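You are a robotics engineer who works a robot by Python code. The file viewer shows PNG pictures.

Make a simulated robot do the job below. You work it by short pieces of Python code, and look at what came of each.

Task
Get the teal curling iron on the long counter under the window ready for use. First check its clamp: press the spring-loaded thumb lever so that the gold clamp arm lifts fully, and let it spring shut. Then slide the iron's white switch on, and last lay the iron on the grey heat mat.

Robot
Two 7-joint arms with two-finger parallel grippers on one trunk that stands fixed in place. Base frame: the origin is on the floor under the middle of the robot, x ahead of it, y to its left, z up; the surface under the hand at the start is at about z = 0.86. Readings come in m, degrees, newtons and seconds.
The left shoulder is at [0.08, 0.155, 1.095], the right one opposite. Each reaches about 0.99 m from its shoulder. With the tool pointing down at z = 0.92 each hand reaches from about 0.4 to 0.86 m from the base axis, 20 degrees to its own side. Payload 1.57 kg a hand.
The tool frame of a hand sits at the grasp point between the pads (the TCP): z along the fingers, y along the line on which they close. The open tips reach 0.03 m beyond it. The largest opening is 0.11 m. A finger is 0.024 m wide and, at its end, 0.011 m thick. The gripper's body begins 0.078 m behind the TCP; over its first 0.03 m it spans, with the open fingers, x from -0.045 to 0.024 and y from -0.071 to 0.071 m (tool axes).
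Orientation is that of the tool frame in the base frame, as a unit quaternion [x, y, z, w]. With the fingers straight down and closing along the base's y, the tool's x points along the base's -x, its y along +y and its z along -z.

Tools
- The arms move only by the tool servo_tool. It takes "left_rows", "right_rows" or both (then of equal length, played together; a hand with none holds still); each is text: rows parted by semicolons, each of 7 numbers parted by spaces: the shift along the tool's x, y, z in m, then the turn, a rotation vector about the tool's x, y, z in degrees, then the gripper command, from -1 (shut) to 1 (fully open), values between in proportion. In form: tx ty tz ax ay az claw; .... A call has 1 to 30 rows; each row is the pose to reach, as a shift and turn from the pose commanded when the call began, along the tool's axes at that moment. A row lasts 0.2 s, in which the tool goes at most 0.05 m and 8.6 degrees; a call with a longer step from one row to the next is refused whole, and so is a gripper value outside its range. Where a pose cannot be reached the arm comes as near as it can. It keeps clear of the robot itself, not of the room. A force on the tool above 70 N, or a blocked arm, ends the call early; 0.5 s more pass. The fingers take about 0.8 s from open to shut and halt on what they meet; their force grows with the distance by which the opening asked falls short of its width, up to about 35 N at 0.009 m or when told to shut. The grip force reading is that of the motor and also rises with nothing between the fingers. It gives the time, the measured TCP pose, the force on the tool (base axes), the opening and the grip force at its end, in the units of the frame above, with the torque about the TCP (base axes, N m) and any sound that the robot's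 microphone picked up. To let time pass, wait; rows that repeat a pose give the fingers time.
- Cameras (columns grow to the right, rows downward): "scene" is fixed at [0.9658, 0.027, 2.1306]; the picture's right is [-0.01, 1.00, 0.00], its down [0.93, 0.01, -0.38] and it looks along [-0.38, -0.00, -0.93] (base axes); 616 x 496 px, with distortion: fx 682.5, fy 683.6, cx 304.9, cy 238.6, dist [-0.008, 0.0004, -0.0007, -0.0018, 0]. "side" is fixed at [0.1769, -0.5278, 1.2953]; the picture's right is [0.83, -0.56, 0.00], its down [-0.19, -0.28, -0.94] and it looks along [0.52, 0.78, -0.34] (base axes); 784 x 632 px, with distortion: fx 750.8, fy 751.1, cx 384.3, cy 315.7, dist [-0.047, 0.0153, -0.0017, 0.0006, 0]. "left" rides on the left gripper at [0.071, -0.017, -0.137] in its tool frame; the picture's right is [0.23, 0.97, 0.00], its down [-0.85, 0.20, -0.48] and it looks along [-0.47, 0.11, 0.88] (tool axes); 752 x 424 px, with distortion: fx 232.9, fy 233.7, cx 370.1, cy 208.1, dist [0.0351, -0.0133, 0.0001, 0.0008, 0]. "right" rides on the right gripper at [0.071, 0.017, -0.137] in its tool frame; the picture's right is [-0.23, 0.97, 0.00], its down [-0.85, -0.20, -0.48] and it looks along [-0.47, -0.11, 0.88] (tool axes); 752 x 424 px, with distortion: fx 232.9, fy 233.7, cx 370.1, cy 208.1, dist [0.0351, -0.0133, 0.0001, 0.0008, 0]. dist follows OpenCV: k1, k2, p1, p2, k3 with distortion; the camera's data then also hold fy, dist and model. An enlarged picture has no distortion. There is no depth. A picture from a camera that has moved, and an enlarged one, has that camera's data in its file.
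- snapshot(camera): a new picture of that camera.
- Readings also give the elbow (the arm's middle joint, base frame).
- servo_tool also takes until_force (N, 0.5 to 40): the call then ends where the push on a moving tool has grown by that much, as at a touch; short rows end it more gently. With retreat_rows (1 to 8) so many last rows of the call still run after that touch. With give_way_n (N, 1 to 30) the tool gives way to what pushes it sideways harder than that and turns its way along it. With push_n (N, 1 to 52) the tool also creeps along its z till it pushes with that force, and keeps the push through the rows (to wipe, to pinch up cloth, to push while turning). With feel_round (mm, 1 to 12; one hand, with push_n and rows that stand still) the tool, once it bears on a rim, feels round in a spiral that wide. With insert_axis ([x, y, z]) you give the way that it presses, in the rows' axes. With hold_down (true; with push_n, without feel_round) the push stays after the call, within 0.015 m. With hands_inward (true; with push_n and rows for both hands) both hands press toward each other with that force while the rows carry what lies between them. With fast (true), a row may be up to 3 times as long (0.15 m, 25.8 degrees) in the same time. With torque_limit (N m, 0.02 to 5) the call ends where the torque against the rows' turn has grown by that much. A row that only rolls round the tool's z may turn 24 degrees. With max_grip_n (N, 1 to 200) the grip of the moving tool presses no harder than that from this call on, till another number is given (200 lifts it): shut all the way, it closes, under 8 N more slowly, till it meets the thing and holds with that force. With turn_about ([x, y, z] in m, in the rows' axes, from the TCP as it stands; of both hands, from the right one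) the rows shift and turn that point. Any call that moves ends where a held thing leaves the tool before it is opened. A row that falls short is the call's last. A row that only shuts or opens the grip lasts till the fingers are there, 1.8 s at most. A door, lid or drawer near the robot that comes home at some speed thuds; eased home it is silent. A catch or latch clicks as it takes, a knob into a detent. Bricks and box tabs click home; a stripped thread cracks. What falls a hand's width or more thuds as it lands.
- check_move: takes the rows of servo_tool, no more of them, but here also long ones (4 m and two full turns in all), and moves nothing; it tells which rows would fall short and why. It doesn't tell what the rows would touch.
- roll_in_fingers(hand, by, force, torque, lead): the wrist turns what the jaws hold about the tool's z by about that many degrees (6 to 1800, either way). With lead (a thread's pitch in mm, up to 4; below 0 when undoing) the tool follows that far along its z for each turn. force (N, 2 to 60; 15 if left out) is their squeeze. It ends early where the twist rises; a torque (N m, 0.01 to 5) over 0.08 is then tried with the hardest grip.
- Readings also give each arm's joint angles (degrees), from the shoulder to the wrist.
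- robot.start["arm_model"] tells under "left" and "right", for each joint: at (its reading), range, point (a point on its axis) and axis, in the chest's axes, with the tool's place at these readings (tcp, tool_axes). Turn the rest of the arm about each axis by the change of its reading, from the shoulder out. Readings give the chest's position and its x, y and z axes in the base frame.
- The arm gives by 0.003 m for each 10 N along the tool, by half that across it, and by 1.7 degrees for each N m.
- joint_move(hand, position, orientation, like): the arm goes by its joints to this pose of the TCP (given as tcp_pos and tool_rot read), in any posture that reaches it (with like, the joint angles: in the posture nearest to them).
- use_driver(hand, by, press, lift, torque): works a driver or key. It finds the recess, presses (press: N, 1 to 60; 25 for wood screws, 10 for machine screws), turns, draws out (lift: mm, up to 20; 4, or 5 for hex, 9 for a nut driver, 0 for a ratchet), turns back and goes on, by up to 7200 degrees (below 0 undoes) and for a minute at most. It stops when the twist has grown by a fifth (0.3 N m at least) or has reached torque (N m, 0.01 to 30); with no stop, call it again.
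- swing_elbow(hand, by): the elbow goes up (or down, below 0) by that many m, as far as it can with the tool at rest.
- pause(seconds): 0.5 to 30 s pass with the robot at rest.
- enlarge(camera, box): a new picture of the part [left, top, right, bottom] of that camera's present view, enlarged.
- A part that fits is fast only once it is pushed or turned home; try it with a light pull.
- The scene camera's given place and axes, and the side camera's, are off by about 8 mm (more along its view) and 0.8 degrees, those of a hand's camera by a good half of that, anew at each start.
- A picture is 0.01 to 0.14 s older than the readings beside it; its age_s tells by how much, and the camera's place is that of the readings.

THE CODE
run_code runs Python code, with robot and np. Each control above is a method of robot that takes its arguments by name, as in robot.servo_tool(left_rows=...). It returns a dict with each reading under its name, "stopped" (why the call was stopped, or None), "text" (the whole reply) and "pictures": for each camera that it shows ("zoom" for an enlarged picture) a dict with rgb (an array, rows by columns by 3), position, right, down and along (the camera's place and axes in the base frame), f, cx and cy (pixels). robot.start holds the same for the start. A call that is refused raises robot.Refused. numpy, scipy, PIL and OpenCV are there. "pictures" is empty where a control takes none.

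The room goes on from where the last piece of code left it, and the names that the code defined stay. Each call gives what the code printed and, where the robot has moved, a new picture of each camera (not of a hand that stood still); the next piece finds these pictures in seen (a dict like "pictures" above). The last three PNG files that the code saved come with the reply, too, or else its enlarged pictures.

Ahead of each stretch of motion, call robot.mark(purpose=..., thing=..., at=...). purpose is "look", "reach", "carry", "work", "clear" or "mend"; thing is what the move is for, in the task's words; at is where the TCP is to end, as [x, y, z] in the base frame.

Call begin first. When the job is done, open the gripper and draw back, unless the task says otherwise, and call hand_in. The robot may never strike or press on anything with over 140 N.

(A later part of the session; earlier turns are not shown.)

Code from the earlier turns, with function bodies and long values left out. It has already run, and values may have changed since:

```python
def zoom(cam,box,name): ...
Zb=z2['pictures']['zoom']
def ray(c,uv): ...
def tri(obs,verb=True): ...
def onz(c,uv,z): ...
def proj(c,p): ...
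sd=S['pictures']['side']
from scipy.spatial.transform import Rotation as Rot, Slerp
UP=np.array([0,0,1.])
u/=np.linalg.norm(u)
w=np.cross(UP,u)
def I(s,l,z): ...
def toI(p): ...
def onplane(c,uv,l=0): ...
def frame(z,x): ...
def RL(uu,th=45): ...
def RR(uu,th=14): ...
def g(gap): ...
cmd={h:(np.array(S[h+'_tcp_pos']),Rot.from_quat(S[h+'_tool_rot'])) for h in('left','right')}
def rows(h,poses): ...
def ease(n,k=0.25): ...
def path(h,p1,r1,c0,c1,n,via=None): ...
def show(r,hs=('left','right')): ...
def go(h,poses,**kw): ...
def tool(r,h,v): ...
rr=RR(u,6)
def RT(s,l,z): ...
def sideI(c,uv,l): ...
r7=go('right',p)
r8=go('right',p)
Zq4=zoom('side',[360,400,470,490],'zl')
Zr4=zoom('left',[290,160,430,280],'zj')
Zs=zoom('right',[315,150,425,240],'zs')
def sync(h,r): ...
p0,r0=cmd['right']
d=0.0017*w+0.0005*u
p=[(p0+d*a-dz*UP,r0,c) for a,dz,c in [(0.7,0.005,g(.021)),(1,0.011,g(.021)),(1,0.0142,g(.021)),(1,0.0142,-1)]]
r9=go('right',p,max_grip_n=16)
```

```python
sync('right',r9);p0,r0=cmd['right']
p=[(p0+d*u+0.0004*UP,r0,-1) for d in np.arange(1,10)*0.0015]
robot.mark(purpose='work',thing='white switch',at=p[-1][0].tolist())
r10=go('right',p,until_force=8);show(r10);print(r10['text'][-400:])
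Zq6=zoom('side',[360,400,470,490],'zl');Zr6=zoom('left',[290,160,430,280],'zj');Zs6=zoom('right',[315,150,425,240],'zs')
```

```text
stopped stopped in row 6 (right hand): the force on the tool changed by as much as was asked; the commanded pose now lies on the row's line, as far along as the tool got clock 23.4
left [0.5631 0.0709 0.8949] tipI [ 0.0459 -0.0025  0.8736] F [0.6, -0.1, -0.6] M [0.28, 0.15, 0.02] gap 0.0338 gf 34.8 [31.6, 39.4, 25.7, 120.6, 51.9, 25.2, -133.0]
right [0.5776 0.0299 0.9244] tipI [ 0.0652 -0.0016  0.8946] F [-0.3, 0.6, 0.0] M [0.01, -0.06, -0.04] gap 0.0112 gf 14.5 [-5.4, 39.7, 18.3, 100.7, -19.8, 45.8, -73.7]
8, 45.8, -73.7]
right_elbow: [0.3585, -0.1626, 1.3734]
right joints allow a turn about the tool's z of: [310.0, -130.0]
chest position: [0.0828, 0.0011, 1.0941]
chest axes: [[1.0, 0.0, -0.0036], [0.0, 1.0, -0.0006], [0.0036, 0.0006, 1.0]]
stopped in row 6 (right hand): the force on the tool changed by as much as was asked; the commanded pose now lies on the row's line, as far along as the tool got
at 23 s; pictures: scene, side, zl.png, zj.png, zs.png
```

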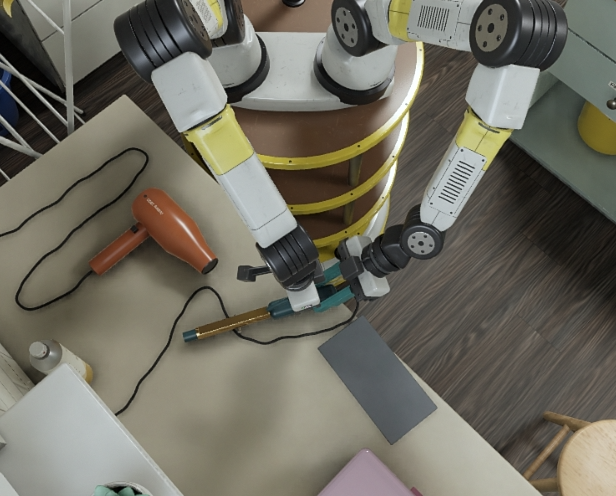

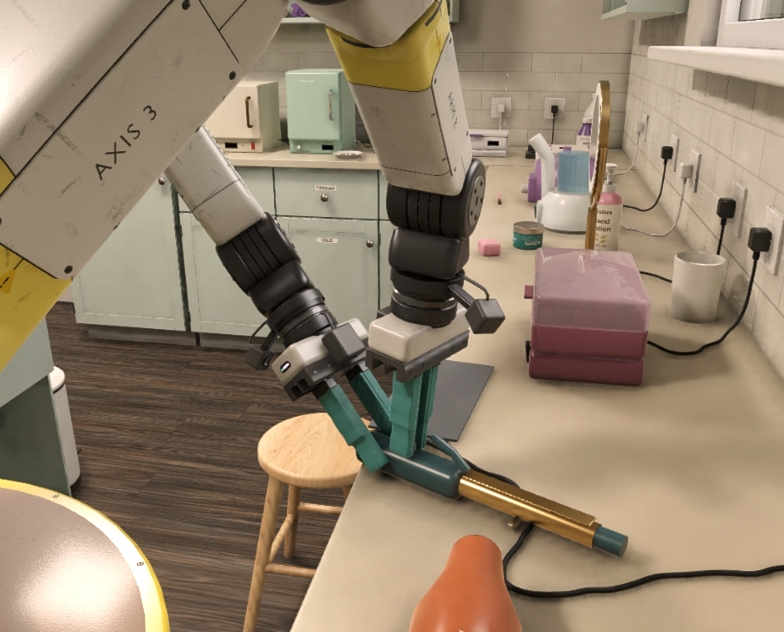

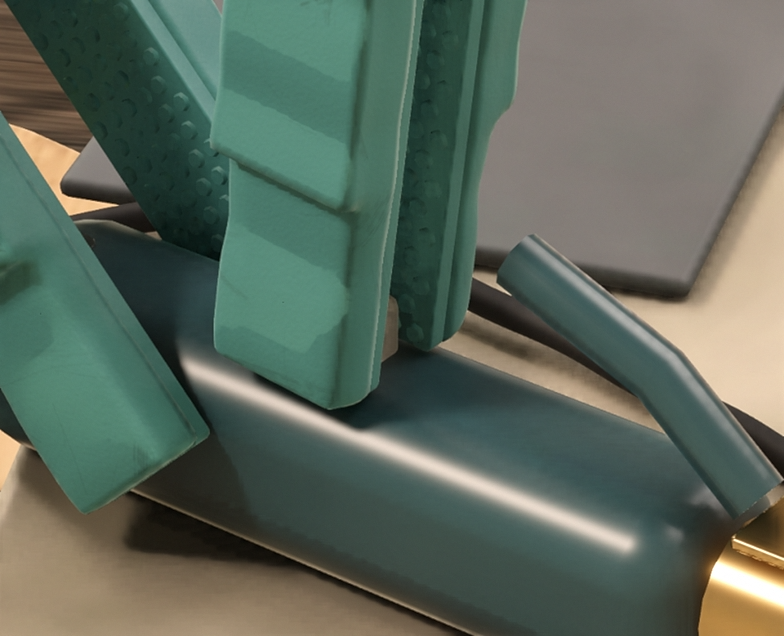

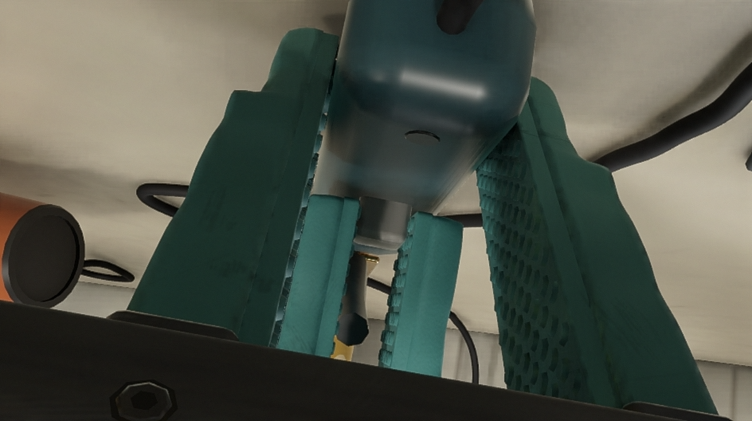

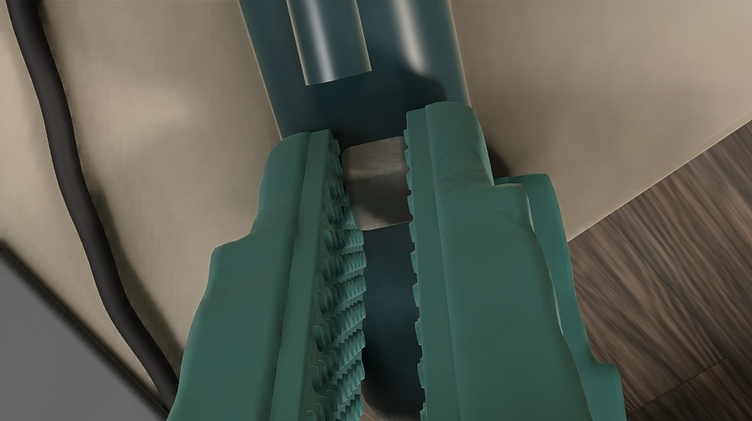

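```python
sync('right',r10);p0,r0=cmd['right']
p=[(p0-d*u,r0,-1) for d in np.arange(1,10)*0.002]
robot.mark(purpose='work',thing='white switch',at=p[-1][0].tolist())
r11=go('right',p,until_force=9);show(r11);print(r11['text'][-400:])
Zq7=zoom('side',[360,400,470,490],'zl');Zr7=zoom('left',[290,160,430,280],'zj');Zs7=zoom('right',[315,150,425,240],'zs')
```

```text
stopped stopped in row 9 (right hand): the force on the tool changed by as much as was asked (hand on the other arm); the commanded pose now lies on the row's line, as far along as the tool got clock 26.0
left [0.5641 0.0741 0.8955] tipI [ 0.0432 -0.0005  0.8741] F [0.3, 1.3, 0.2] M [0.1, -0.06, 0.01] gap 0.0338 gf 34.9 [31.7, 39.2, 25.4, 120.6, 51.7, 25.5, -132.8]
right [0.5738 0.0448 0.9245] tipI [ 0.05   -0.0005  0.8946] F [0.2, -0.6, 0.0] M [0.02, 0.13, 0.05] gap 0.0112 gf 14.5 [-7.2, 40.0, 18.1, 100.5, -20.0, 45.9, -71.8]
, -0.154, 1.3775]
right joints allow a turn about the tool's z of: [300.0, -130.0]
chest position: [0.0829, 0.0012, 1.0941]
chest axes: [[1.0, 0.0, -0.0036], [0.0, 1.0, -0.0007], [0.0036, 0.0007, 1.0]]
heard: click
stopped in row 9 (right hand): the force on the tool changed by as much as was asked (hand on the other arm); the commanded pose now lies on the row's line, as far along as the tool got
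at 26 s; pictures: scene, right, side, zl.png, zj.png, zs.png
```

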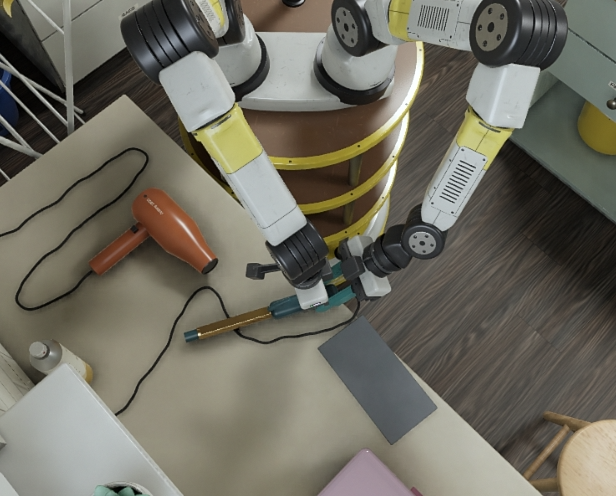

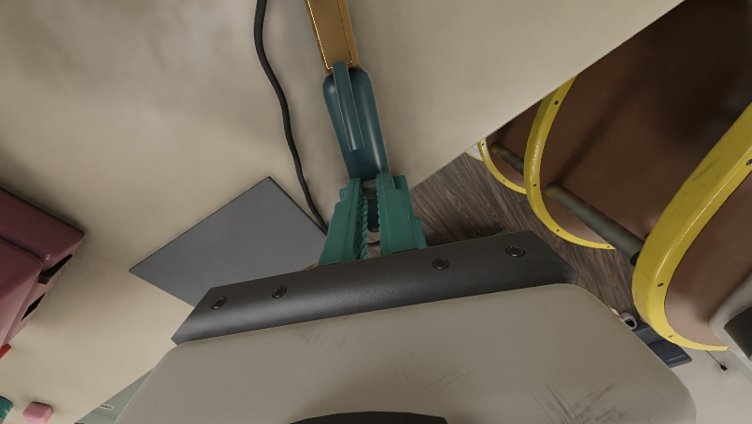

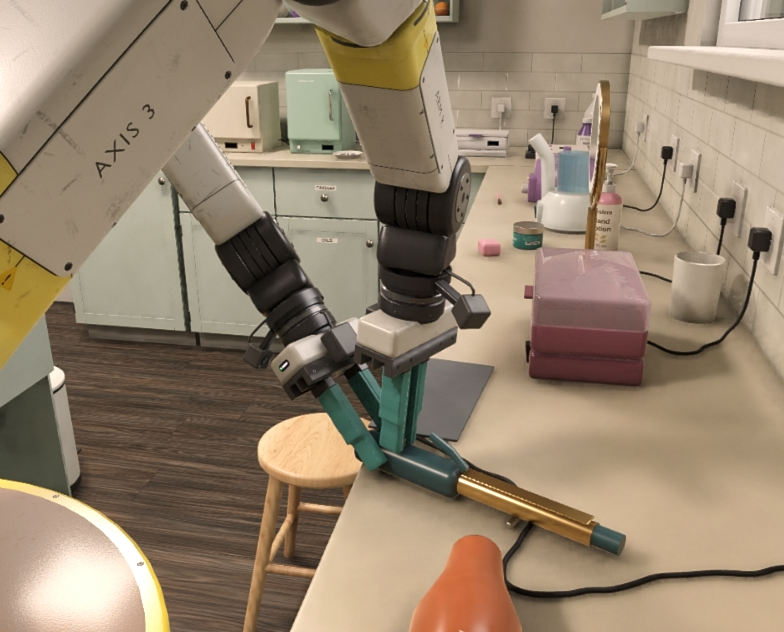

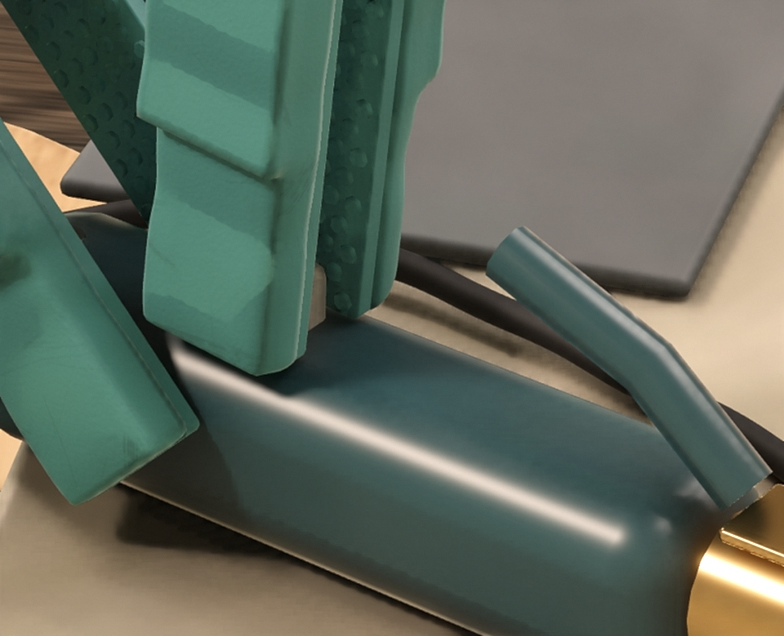

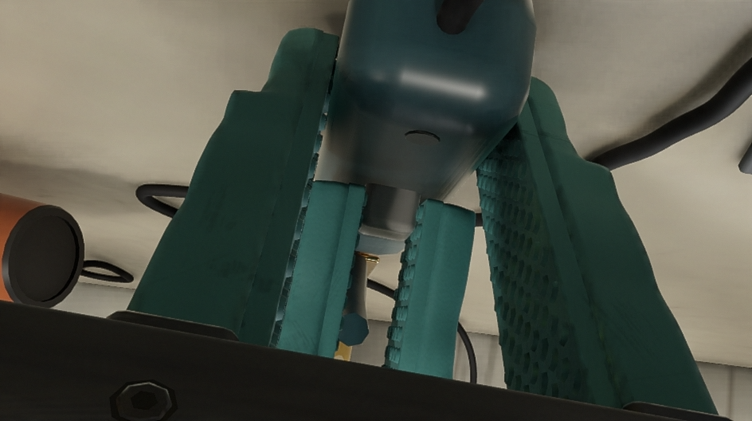

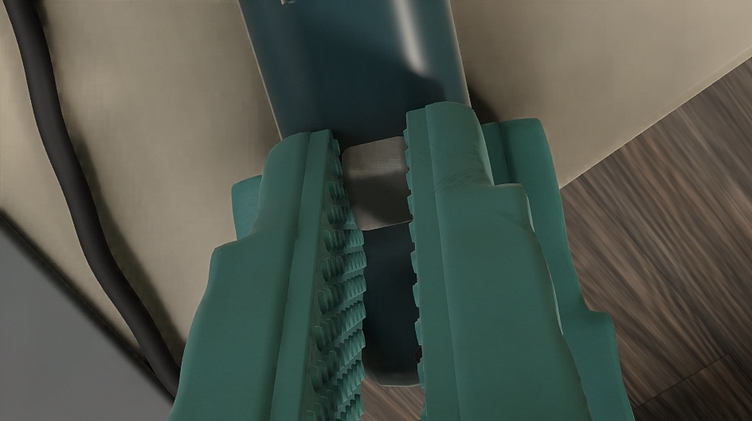

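```python
Zr8=zoom('left',[360,170,420,215],'zj');Zs8=zoom('right',[345,190,405,245],'zs');Zt=zoom('scene',[275,245,375,325],'zl')
```

```text
at 26 s; pictures: zj.png, zs.png, zl.png
```

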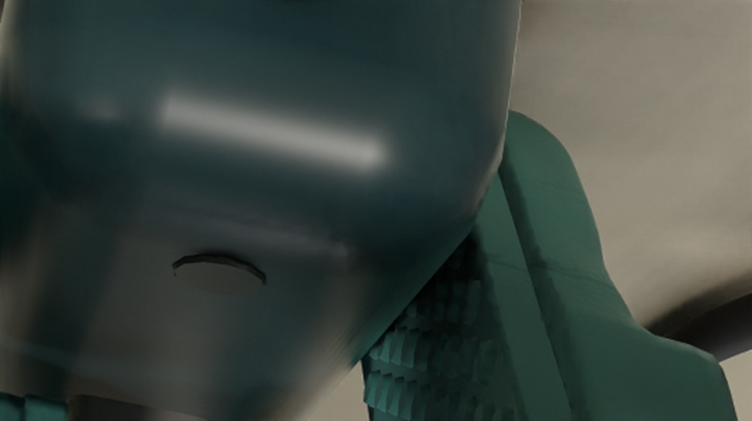

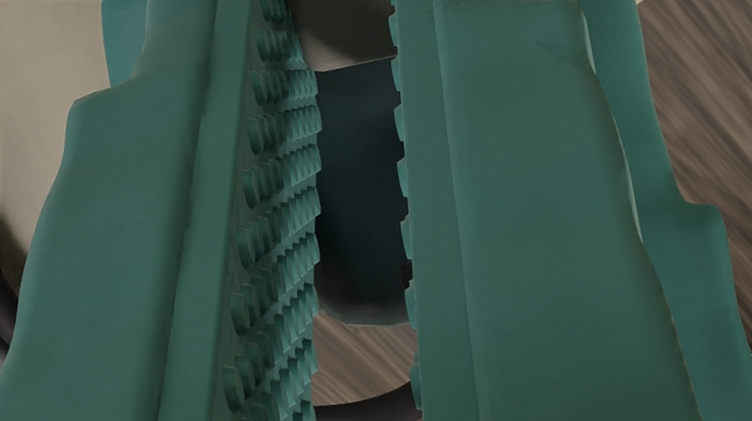

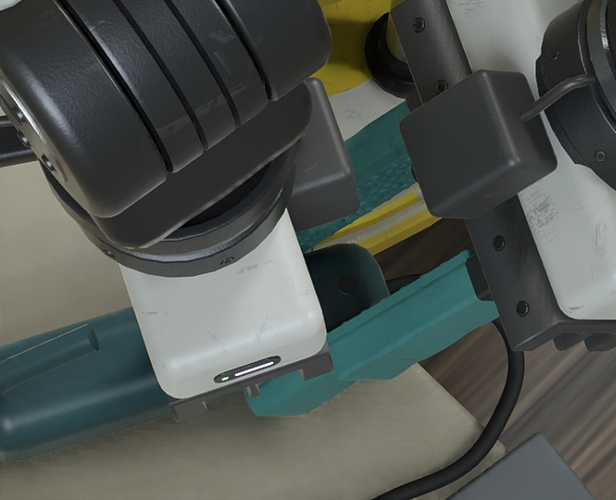

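```python
sync('right',r11);p0,r0=cmd['right']
robot.mark(purpose='clear',thing='white switch',at=(p0+0.002*u+0.001*UP).tolist())
p=[(p0,r0,g(0.0155)),(p0+0.002*u+0.001*UP,r0,g(0.0155))]
r12=go('right',p);show(r12);print(r12['text'][-300:])
Zq9=zoom('side',[360,400,470,490],'zl');Zr9=zoom('left',[290,160,430,280],'zj');Zs9=zoom('right',[315,150,425,240],'zs')
```

```text
stopped None clock 26.9
left [0.564  0.0741 0.8952] tipI [ 0.0432 -0.0004  0.8739] F [0.9, 0.6, 0.2] M [-0.01, -0.03, -0.01] gap 0.0338 gf 34.7 [31.8, 39.3, 25.5, 120.6, 51.7, 25.5, -133.1]
right [0.5735 0.042  0.9266] tipI [ 0.0525 -0.0016  0.8968] F [0.2, 0.2, 0.3] M [0.0, 0.01, 0.0] gap 0.0162 gf 0.1 [-7.0, 39.9, 18.2, 100.4, -19.9, 46.2, -72.0]
_force: 0.1
right_joint angles: [-7.0, 39.9, 18.2, 100.4, -19.9, 46.2, -72.0]
right_elbow: [0.3564, -0.1534, 1.3774]
right joints allow a turn about the tool's z of: [310.0, -130.0]
chest position: [0.0828, 0.0011, 1.0941]
chest axes: [[1.0, 0.0, -0.0036], [0.0, 1.0, -0.0006], [0.0036, 0.0006, 1.0]]
at 27 s; pictures: scene, right, side, zl.png, zj.png, zs.png
```

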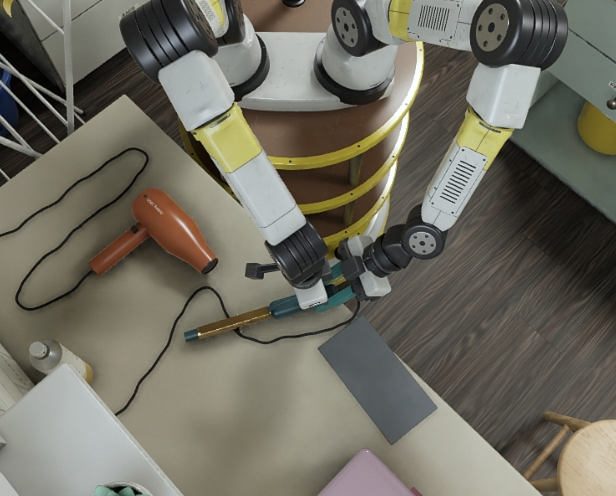

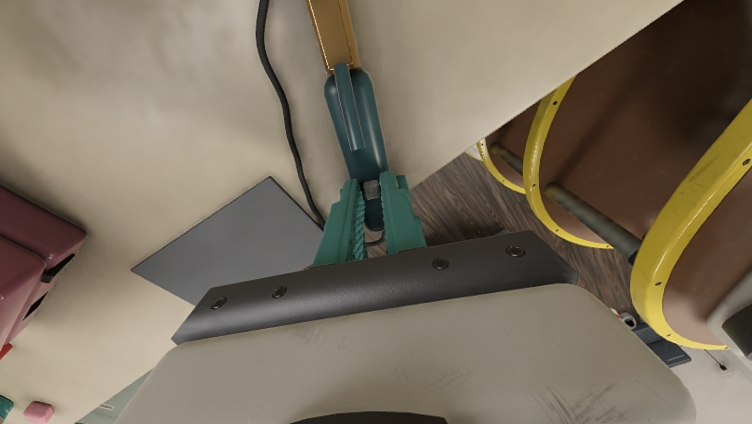

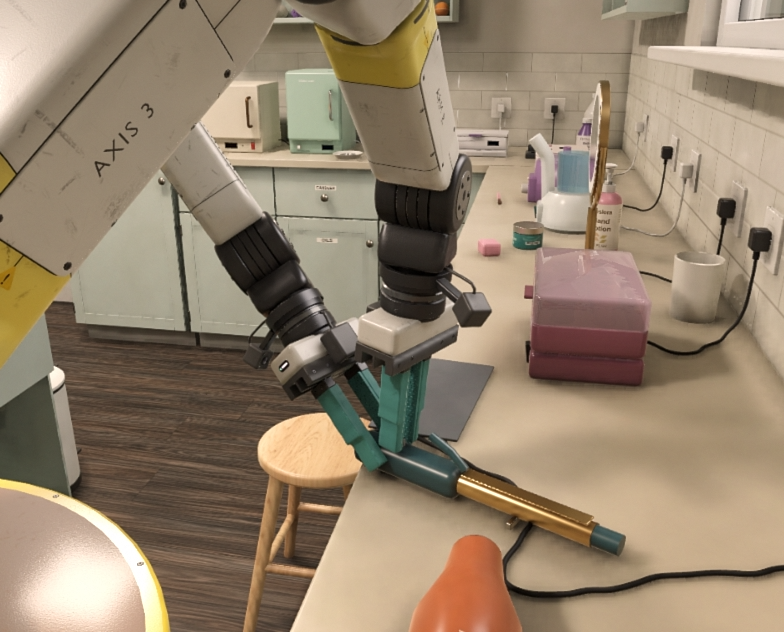

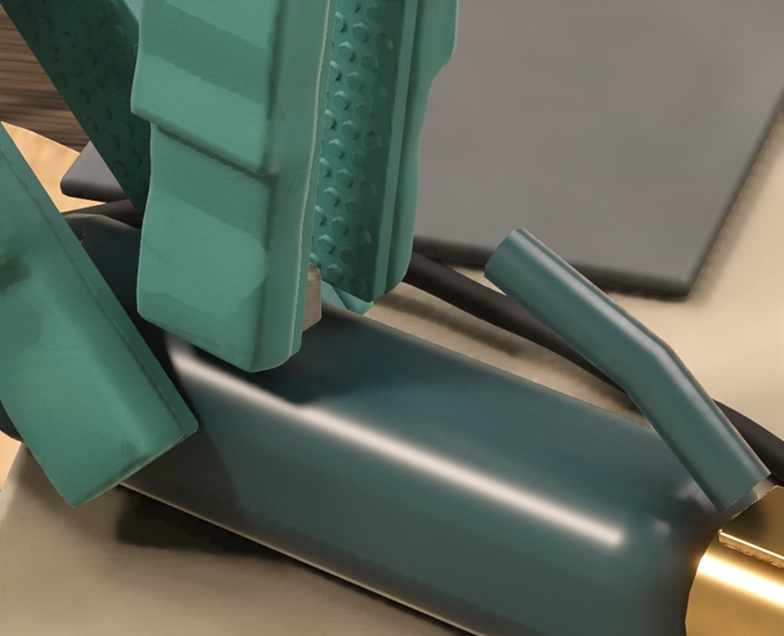

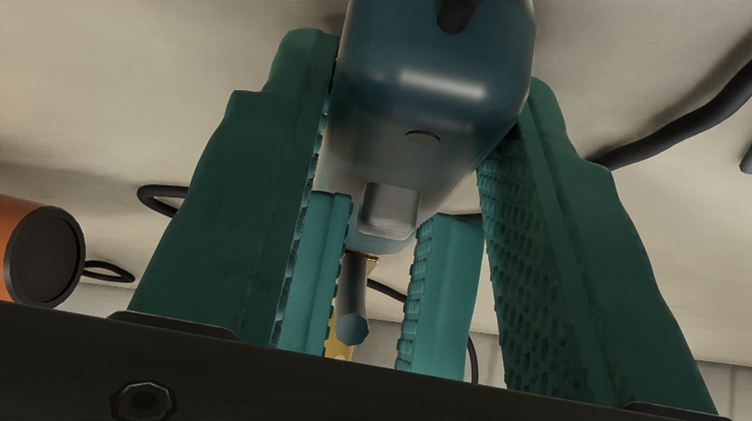

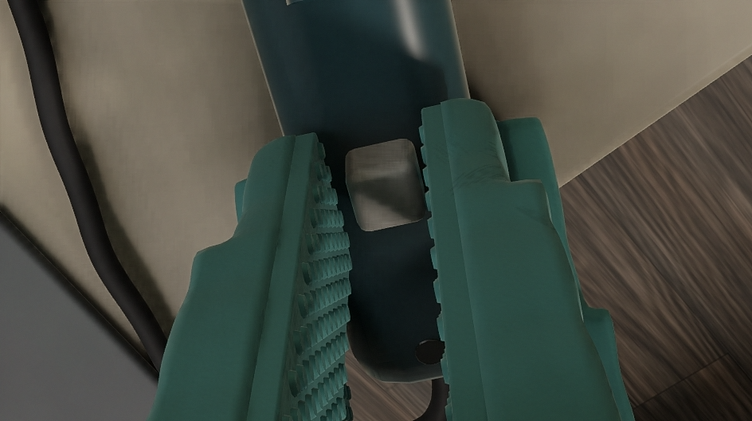

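```python
sync('right',r12);p0,r0=cmd['right']
pe=p0+0.0205*u+0.0005*w-0.001*UP
robot.mark(purpose='reach',thing='white switch',at=pe.tolist())
p=[(p0+(pe-p0)*a,r0,g(0.019)) for a in (0.2,0.6,0.9,1)]+[(pe,r0,-1)]
r13=go('right',p);show(r13);print(r13['text'][-200:])
Zq10=zoom('side',[360,400,470,490],'zl');Zr10=zoom('left',[290,160,430,280],'zj')
```

```text
stopped None clock 29.3
left [0.5641 0.0743 0.8951] tipI [ 0.043  -0.0003  0.8738] F [0.2, 0.1, 1.1] M [0.08, -0.02, -0.01] gap 0.0338 gf 34.1 [31.8, 39.3, 25.5, 120.6, 51.7, 25.5, -133.1]
right [0.58   0.0231 0.924 ] tipI [ 0.0724 -0.0014  0.8942] F [1.0, -0.4, 0.3] M [0.01, 0.02, 0.0] gap 0.0 gf 5.2 [-4.7, 39.6, 18.3, 100.5, -19.9, 46.3, -74.4]
-0.1633, 1.3757]
right joints allow a turn about the tool's z of: [310.0, -130.0]
chest position: [0.0828, 0.0011, 1.0941]
chest axes: [[1.0, 0.0, -0.0036], [0.0, 1.0, -0.0006], [0.0036, 0.0006, 1.0]]
at 29 s; pictures: scene, right, side, zl.png, zj.png
```

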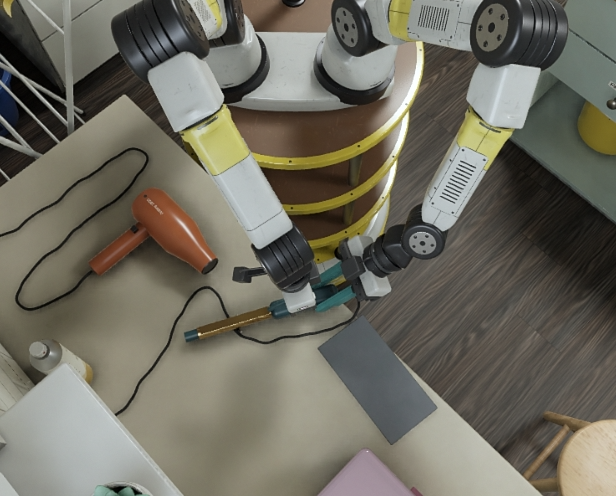

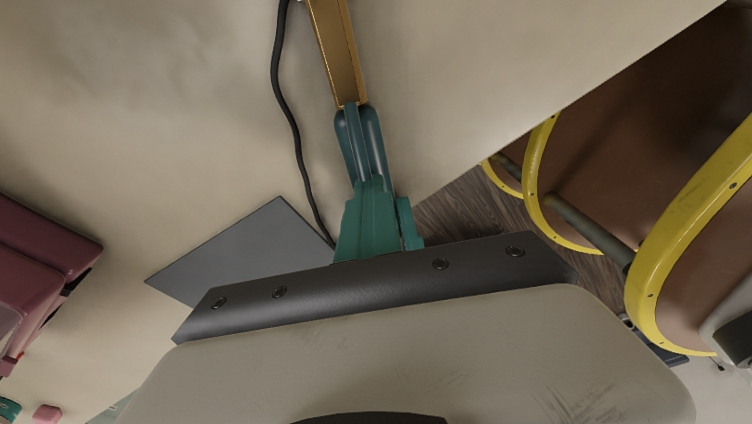

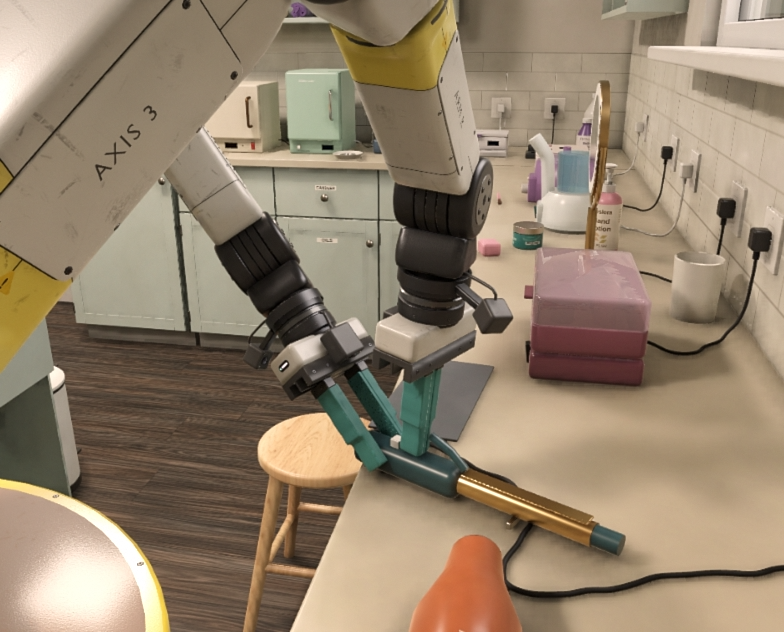

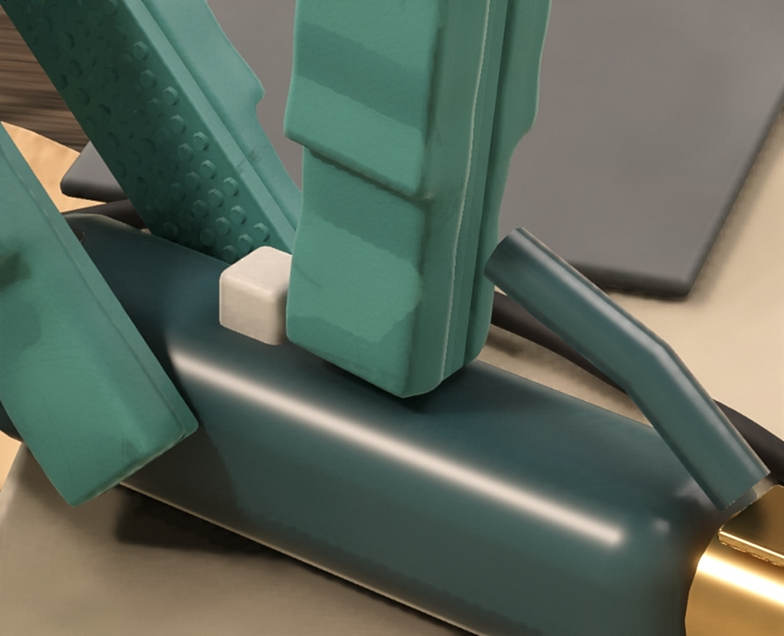

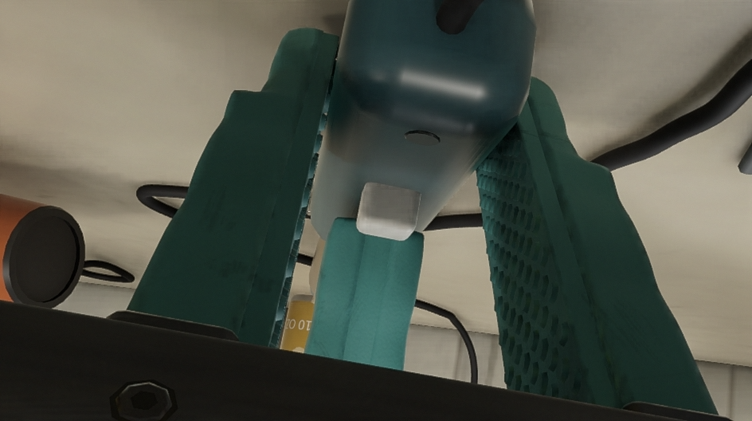

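```python
sync('right',r13);p0,r0=cmd['right']
p=[(p0-d*u+0.0005*UP,r0,-1) for d in np.arange(1,10)*0.002]
robot.mark(purpose='work',thing='white switch',at=p[-1][0].tolist())
r14=go('right',p,until_force=8);show(r14);print(r14['text'][-330:])
Zq11=zoom('side',[360,400,470,490],'zl');Zr11=zoom('left',[290,160,430,280],'zj');Zt=zoom('scene',[275,245,375,325],'zs')
```

```text
stopped None clock 31.4
left [0.5639 0.0736 0.8953] tipI [ 0.0436 -0.0007  0.874 ] F [-0.5, 1.5, -0.6] M [0.03, -0.04, -0.01] gap 0.0338 gf 35.0 [31.9, 39.3, 25.5, 120.6, 51.7, 25.5, -133.1]
right [0.5748 0.0383 0.9256] tipI [ 0.0564 -0.0017  0.8958] F [0.3, -2.5, -0.6] M [-0.08, -0.03, 0.01] gap 0.0 gf 5.3 [-6.4, 39.8, 18.3, 100.5, -20.0, 46.1, -72.6]
 0.0
right_gripper_force: 5.3
right_joint angles: [-6.4, 39.8, 18.3, 100.5, -20.0, 46.1, -72.6]
right_elbow: [0.357, -0.1593, 1.3744]
right joints allow a turn about the tool's z of: [310.0, -130.0]
chest position: [0.0828, 0.0011, 1.0941]
chest axes: [[1.0, 0.0, -0.0036], [0.0, 1.0, -0.0007], [0.0036, 0.0007, 1.0]]
heard: click
at 31 s; pictures: scene, right, side, zl.png, zj.png, zs.png
```

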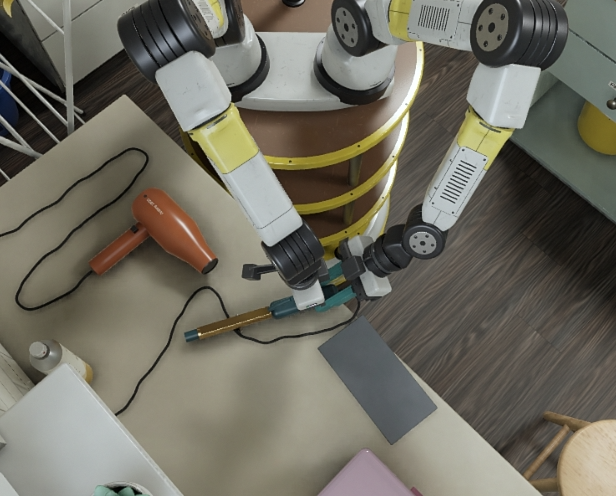

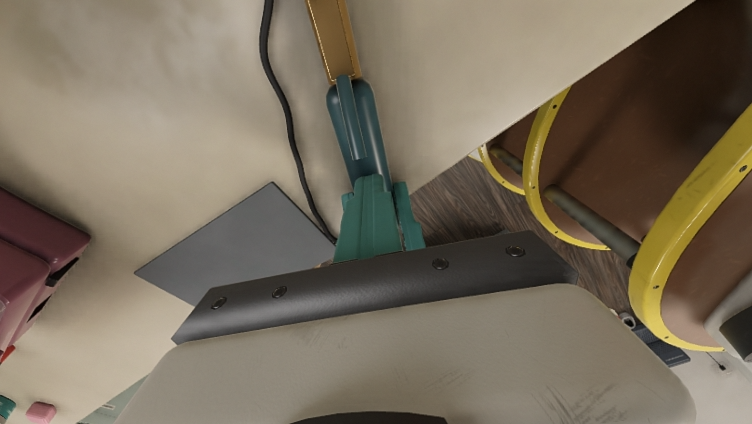

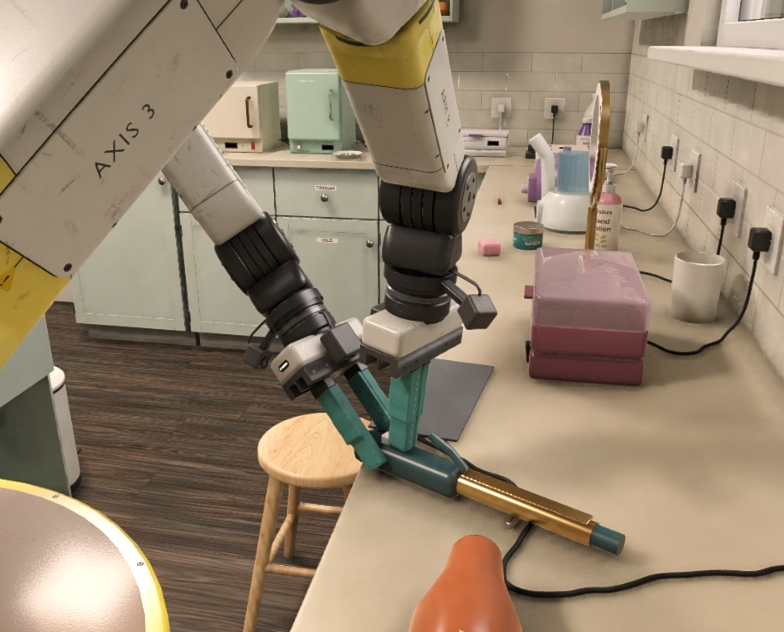

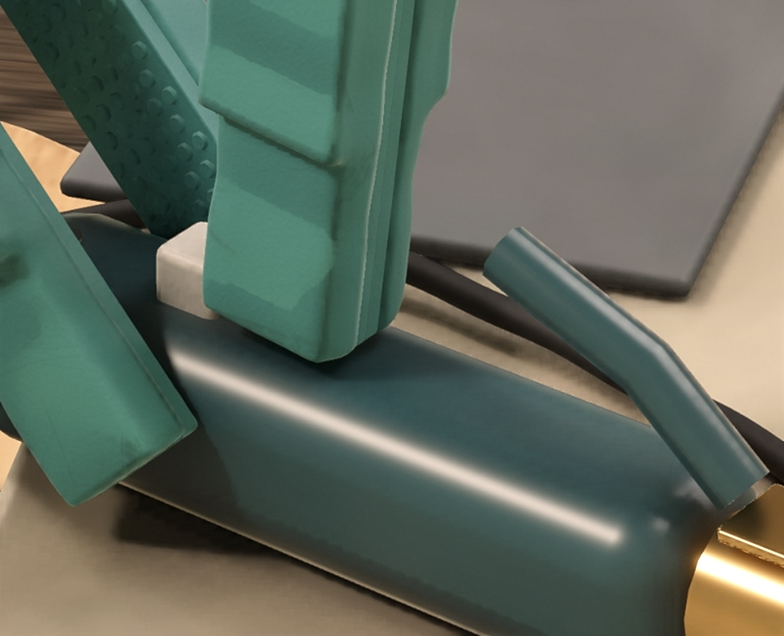

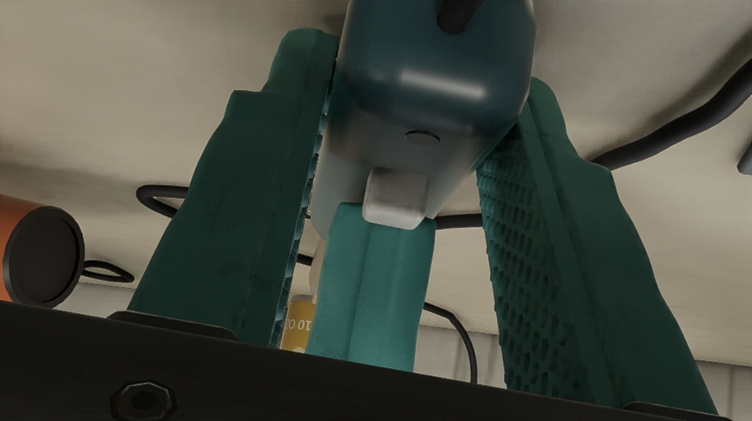

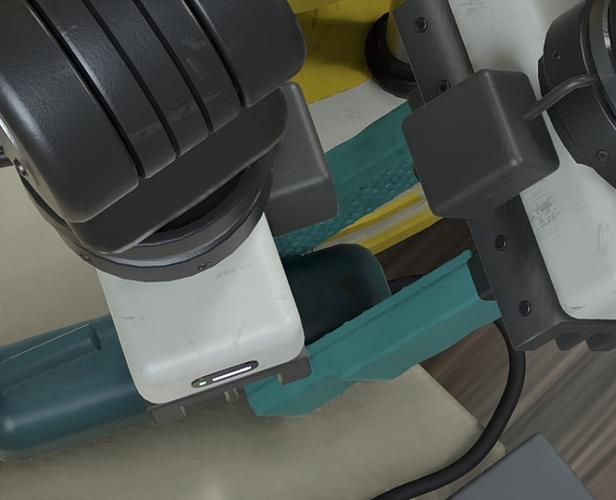

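```python
sync('right',r14);p0,r0=cmd['right']
p=[(p0-d*u,r0,-1) for d in np.arange(1,11)*0.0015]
robot.mark(purpose='work',thing='white switch',at=p[-1][0].tolist())
r15=go('right',p,until_force=7);show(r15);print(r15['text'][-330:])
Zq12=zoom('side',[360,400,470,490],'zl');Zr12=zoom('left',[290,160,430,280],'zj');Zt=zoom('scene',[275,245,375,325],'zs')
```

```text
stopped stopped in row 5 (right hand): the force on the tool changed by as much as was asked; the commanded pose now lies on the row's line, as far along as the tool got clock 32.9
left [0.5637 0.0755 0.8953] tipI [ 0.0418 -0.0003  0.874 ] F [-0.7, 1.0, -0.4] M [0.08, 0.02, 0.0] gap 0.0338 gf 34.8 [32.1, 39.2, 25.4, 120.6, 51.5, 25.8, -133.1]
right [0.5742 0.0393 0.9254] tipI [ 0.0553 -0.0019  0.8956] F [0.8, -0.8, -1.1] M [-0.08, 0.0, 0.01] gap 0.0 gf 5.6 [-6.8, 39.7, 18.2, 100.7, -20.0, 46.0, -72.0]
low a turn about the tool's z of: [310.0, -130.0]
chest position: [0.0828, 0.0011, 1.0941]
chest axes: [[1.0, 0.0, -0.0036], [0.0, 1.0, -0.0007], [0.0036, 0.0007, 1.0]]
stopped in row 5 (right hand): the force on the tool changed by as much as was asked; the commanded pose now lies on the row's line, as far along as the tool got
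at 33 s; pictures: scene, side, zl.png, zj.png, zs.png
```

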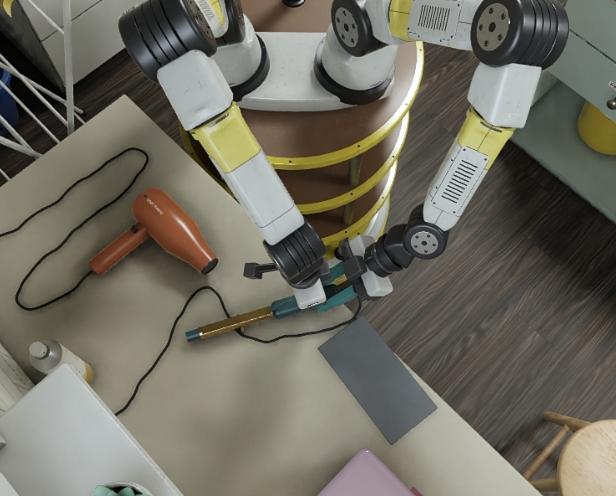

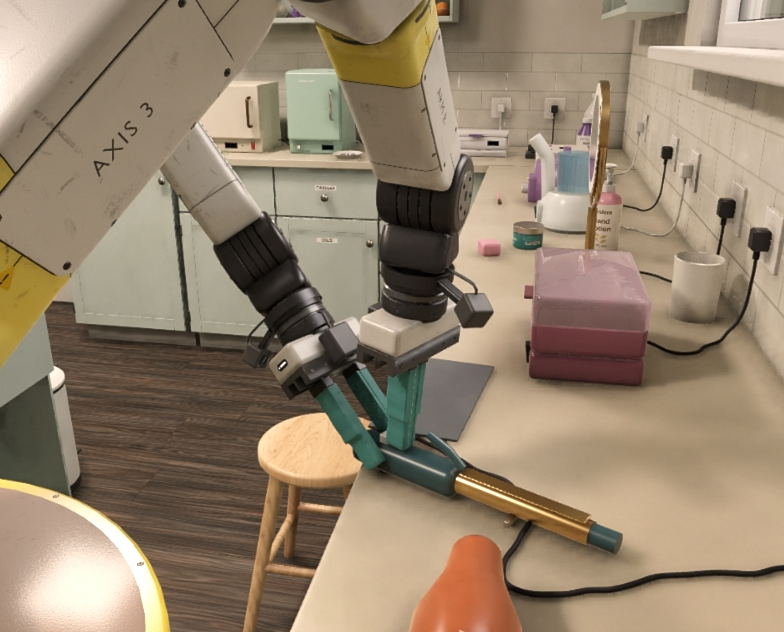

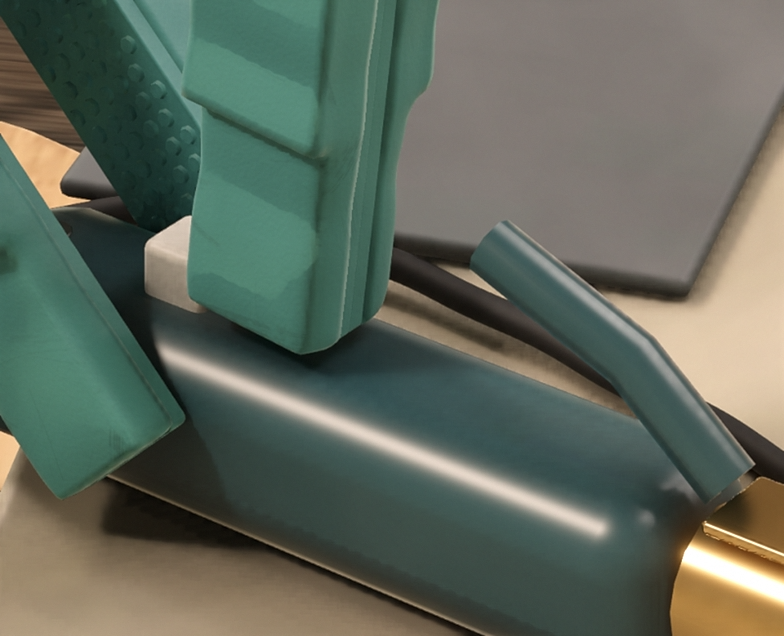

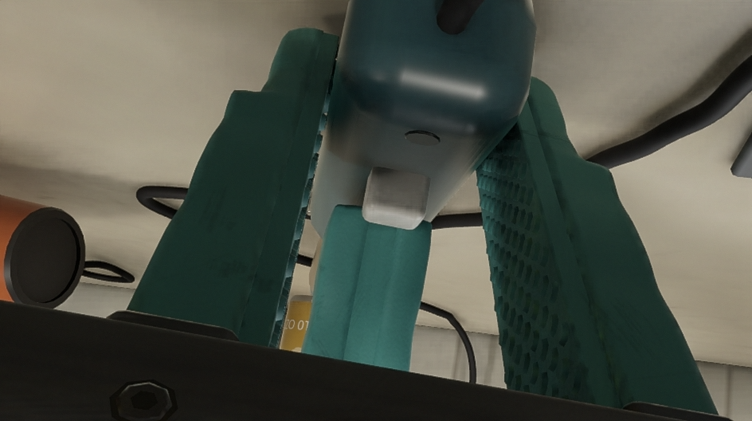

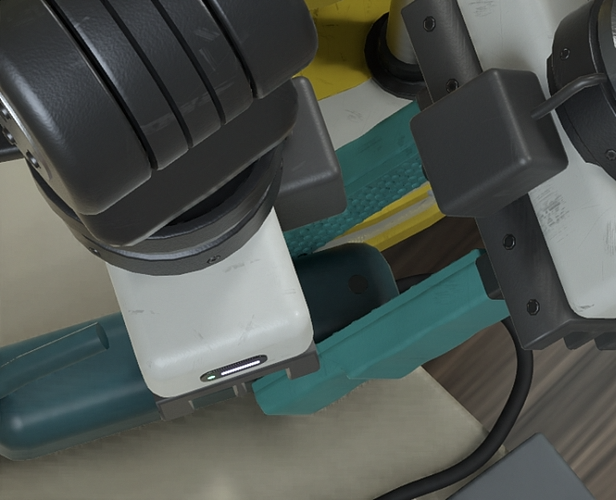

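```python
sync('right',r15);p0,r0=cmd['right']
Rend=np.array([0.56,-0.22,1.10]);rend=RR(np.array([-0.3,-0.954,0]),0)
p=[(p0+0.004*u+0.003*UP,r0,-1),(p0+0.008*u+0.018*UP,r0,-1),(p0+0.013*u+0.042*UP,r0,-1)]
pa=p[-1][0];via=pa+0.03*u+0.10*UP;sl=Slerp([0,1],Rot.concatenate([r0,rend]))
for t in (0.14,0.29,0.44,0.58,0.71,0.83,0.92,0.98,1.0):
    p.append(((1-t)**2*pa+2*t*(1-t)*via+t*t*Rend,sl(t),float(np.clip(-1+2.4*(t-0.14),-1,1))))
print(robot.check_move(right_rows=rows('right',p))['text'])
robot.mark(purpose='clear',thing='white switch',at=Rend.tolist())
r16=go('right',p,max_grip_n=200);show(r16);print(r16['text'][-200:])
Zu=zoom('scene',[265,270,455,496],'zs');Zv=zoom('side',[340,240,660,500],'zl');Zr13=zoom('left',[290,160,430,280],'zj')
```

```text
every row is in reach
stopped None clock 35.7
left [0.5638 0.075  0.8954] tipI [ 0.0423 -0.0005  0.8741] F [-0.3, -0.2, -0.1] M [0.05, -0.01, -0.05] gap 0.0338 gf 34.6 [32.0, 39.3, 25.4, 120.5, 51.5, 25.8, -133.1]
right [ 0.5595 -0.219   1.099 ] tipI [ 0.2989 -0.0964  1.069 ] F [-0.1, -0.1, -0.8] M [0.04, 0.01, 0.04] gap 0.1097 gf 0.0 [10.2, 15.7, 8.7, 99.4, -12.3, 64.8, -69.3]
-0.2337, 1.4535]
right joints allow a turn about the tool's z of: [310.0, -110.0]
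chest position: [0.0824, 0.0006, 1.0941]
chest axes: [[1.0, 0.0, -0.0032], [0.0, 1.0, -0.0002], [0.0032, 0.0002, 1.0]]
at 36 s; pictures: scene, right, side, zs.png, zl.png, zj.png
```

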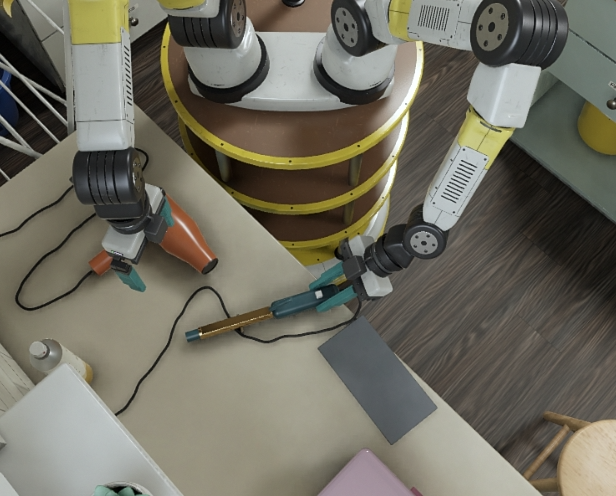

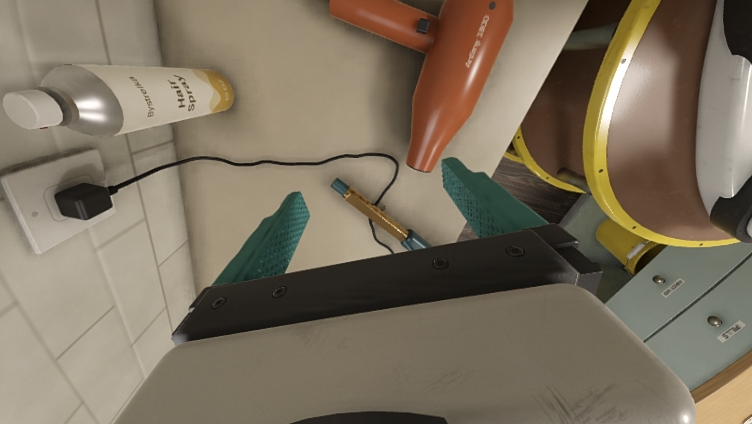

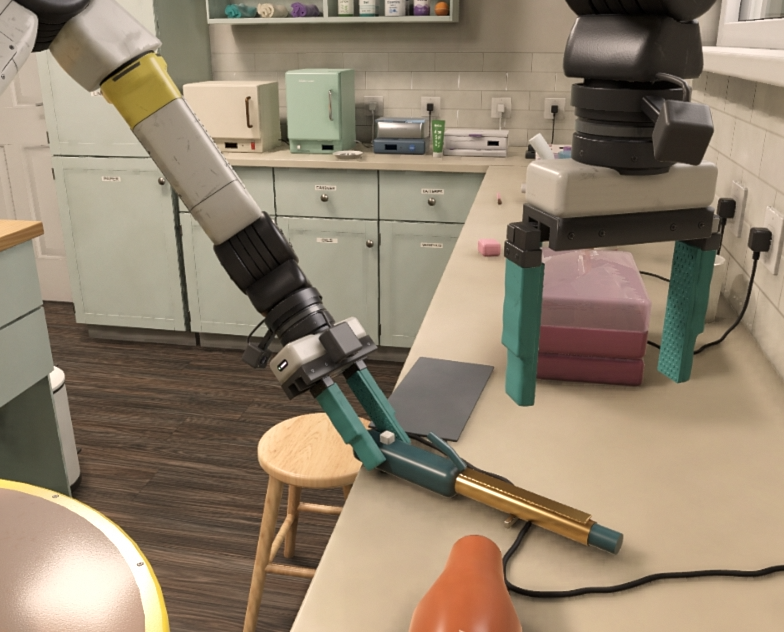

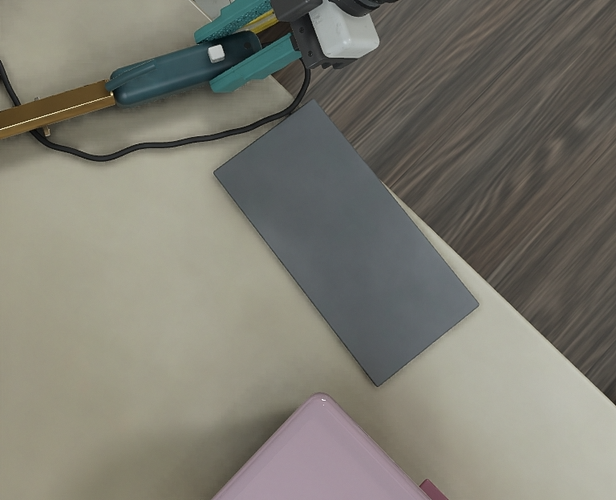

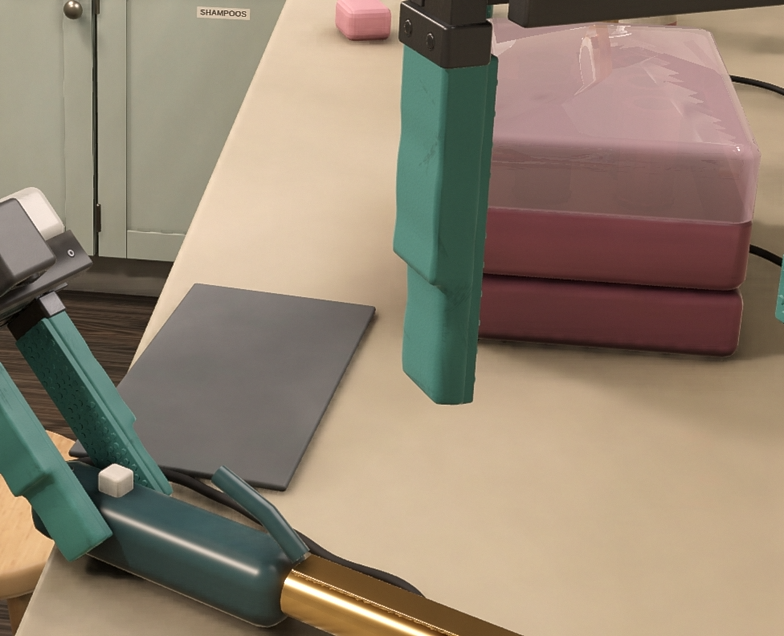

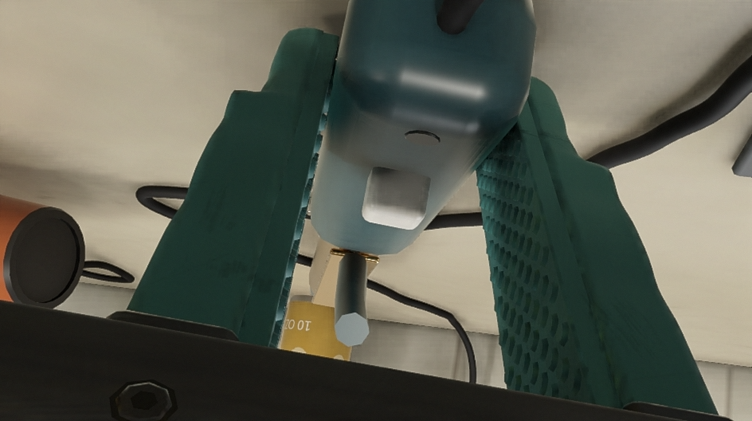

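```python
def cs(c,uv): k=c['f']/3501.;return (c,(uv[0]+24.5*k,uv[1]-16.5*k))
def cd(c,uv): k=c['f']/3255.;return (c,(uv[0]-15.5*k,uv[1]+13*k))
M={}
for n,a,b in [('a',cs(Zu,(214,173)),cd(Zv,(287,487))),('b',cs(Zu,(314,99.5)),cd(Zb,(84,143))),('c',cs(Zu,(479,304)),cd(Zv,(195,283))),('d',cs(Zu,(377,385)),cd(Zv,(376,307)))]:
    M[n],r=tri([a,b]);print(n,M[n],r,onz(*a,0.864))
print('box top corner',tri([cs(Zu,(322,398)),cd(sd,(534,297))]),'bottom',onz(*cd(sd,(529,377)),.86),onz(*cd(sd,(641,386)),.86))
mc=sum(M.values())/4;m=(M['c']+M['d']-M['a']-M['b'])/2;m[2]=0;print('centre',mc,'len',np.linalg.norm(m));m/=np.linalg.norm(m);print(m,np.degrees(np.arctan2(m[1],m[0])))
Zw=zoom('scene',[170,250,370,390],'zs');Zx=zoom('side',[335,400,645,590],'zl')
print(Rot.from_quat(r16['left_tool_rot']).as_matrix())
```

```text
a [0.6648 0.0576 0.8632] [0.3 0.3] [0.6652 0.0574 0.864 ]
b [0.5984 0.1447 0.8614] [0.3 0.3] [0.5994 0.1443 0.864 ]
c [0.7718 0.277  0.8632] [1.1 1.1] [0.7727 0.2761 0.864 ]
d [0.8374 0.19   0.8637] [0.9 0.9] [0.838  0.1893 0.864 ]
box top corner (array([0.8563, 0.1371, 0.9772]), array([4.1, 4.1])) bottom [0.8581 0.1431 0.86  ] [0.9627 0.0377 0.86  ]
centre [0.7181 0.1673 0.8629] len 0.21781960957585644
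[0.7942 0.6076 0.    ] 37.41778014942952
[[-0.222   0.9507  0.2166]
 [ 0.6757  0.3101 -0.6688]
 [-0.703  -0.0021 -0.7112]]
at 36 s; pictures: zs.png, zl.png
```

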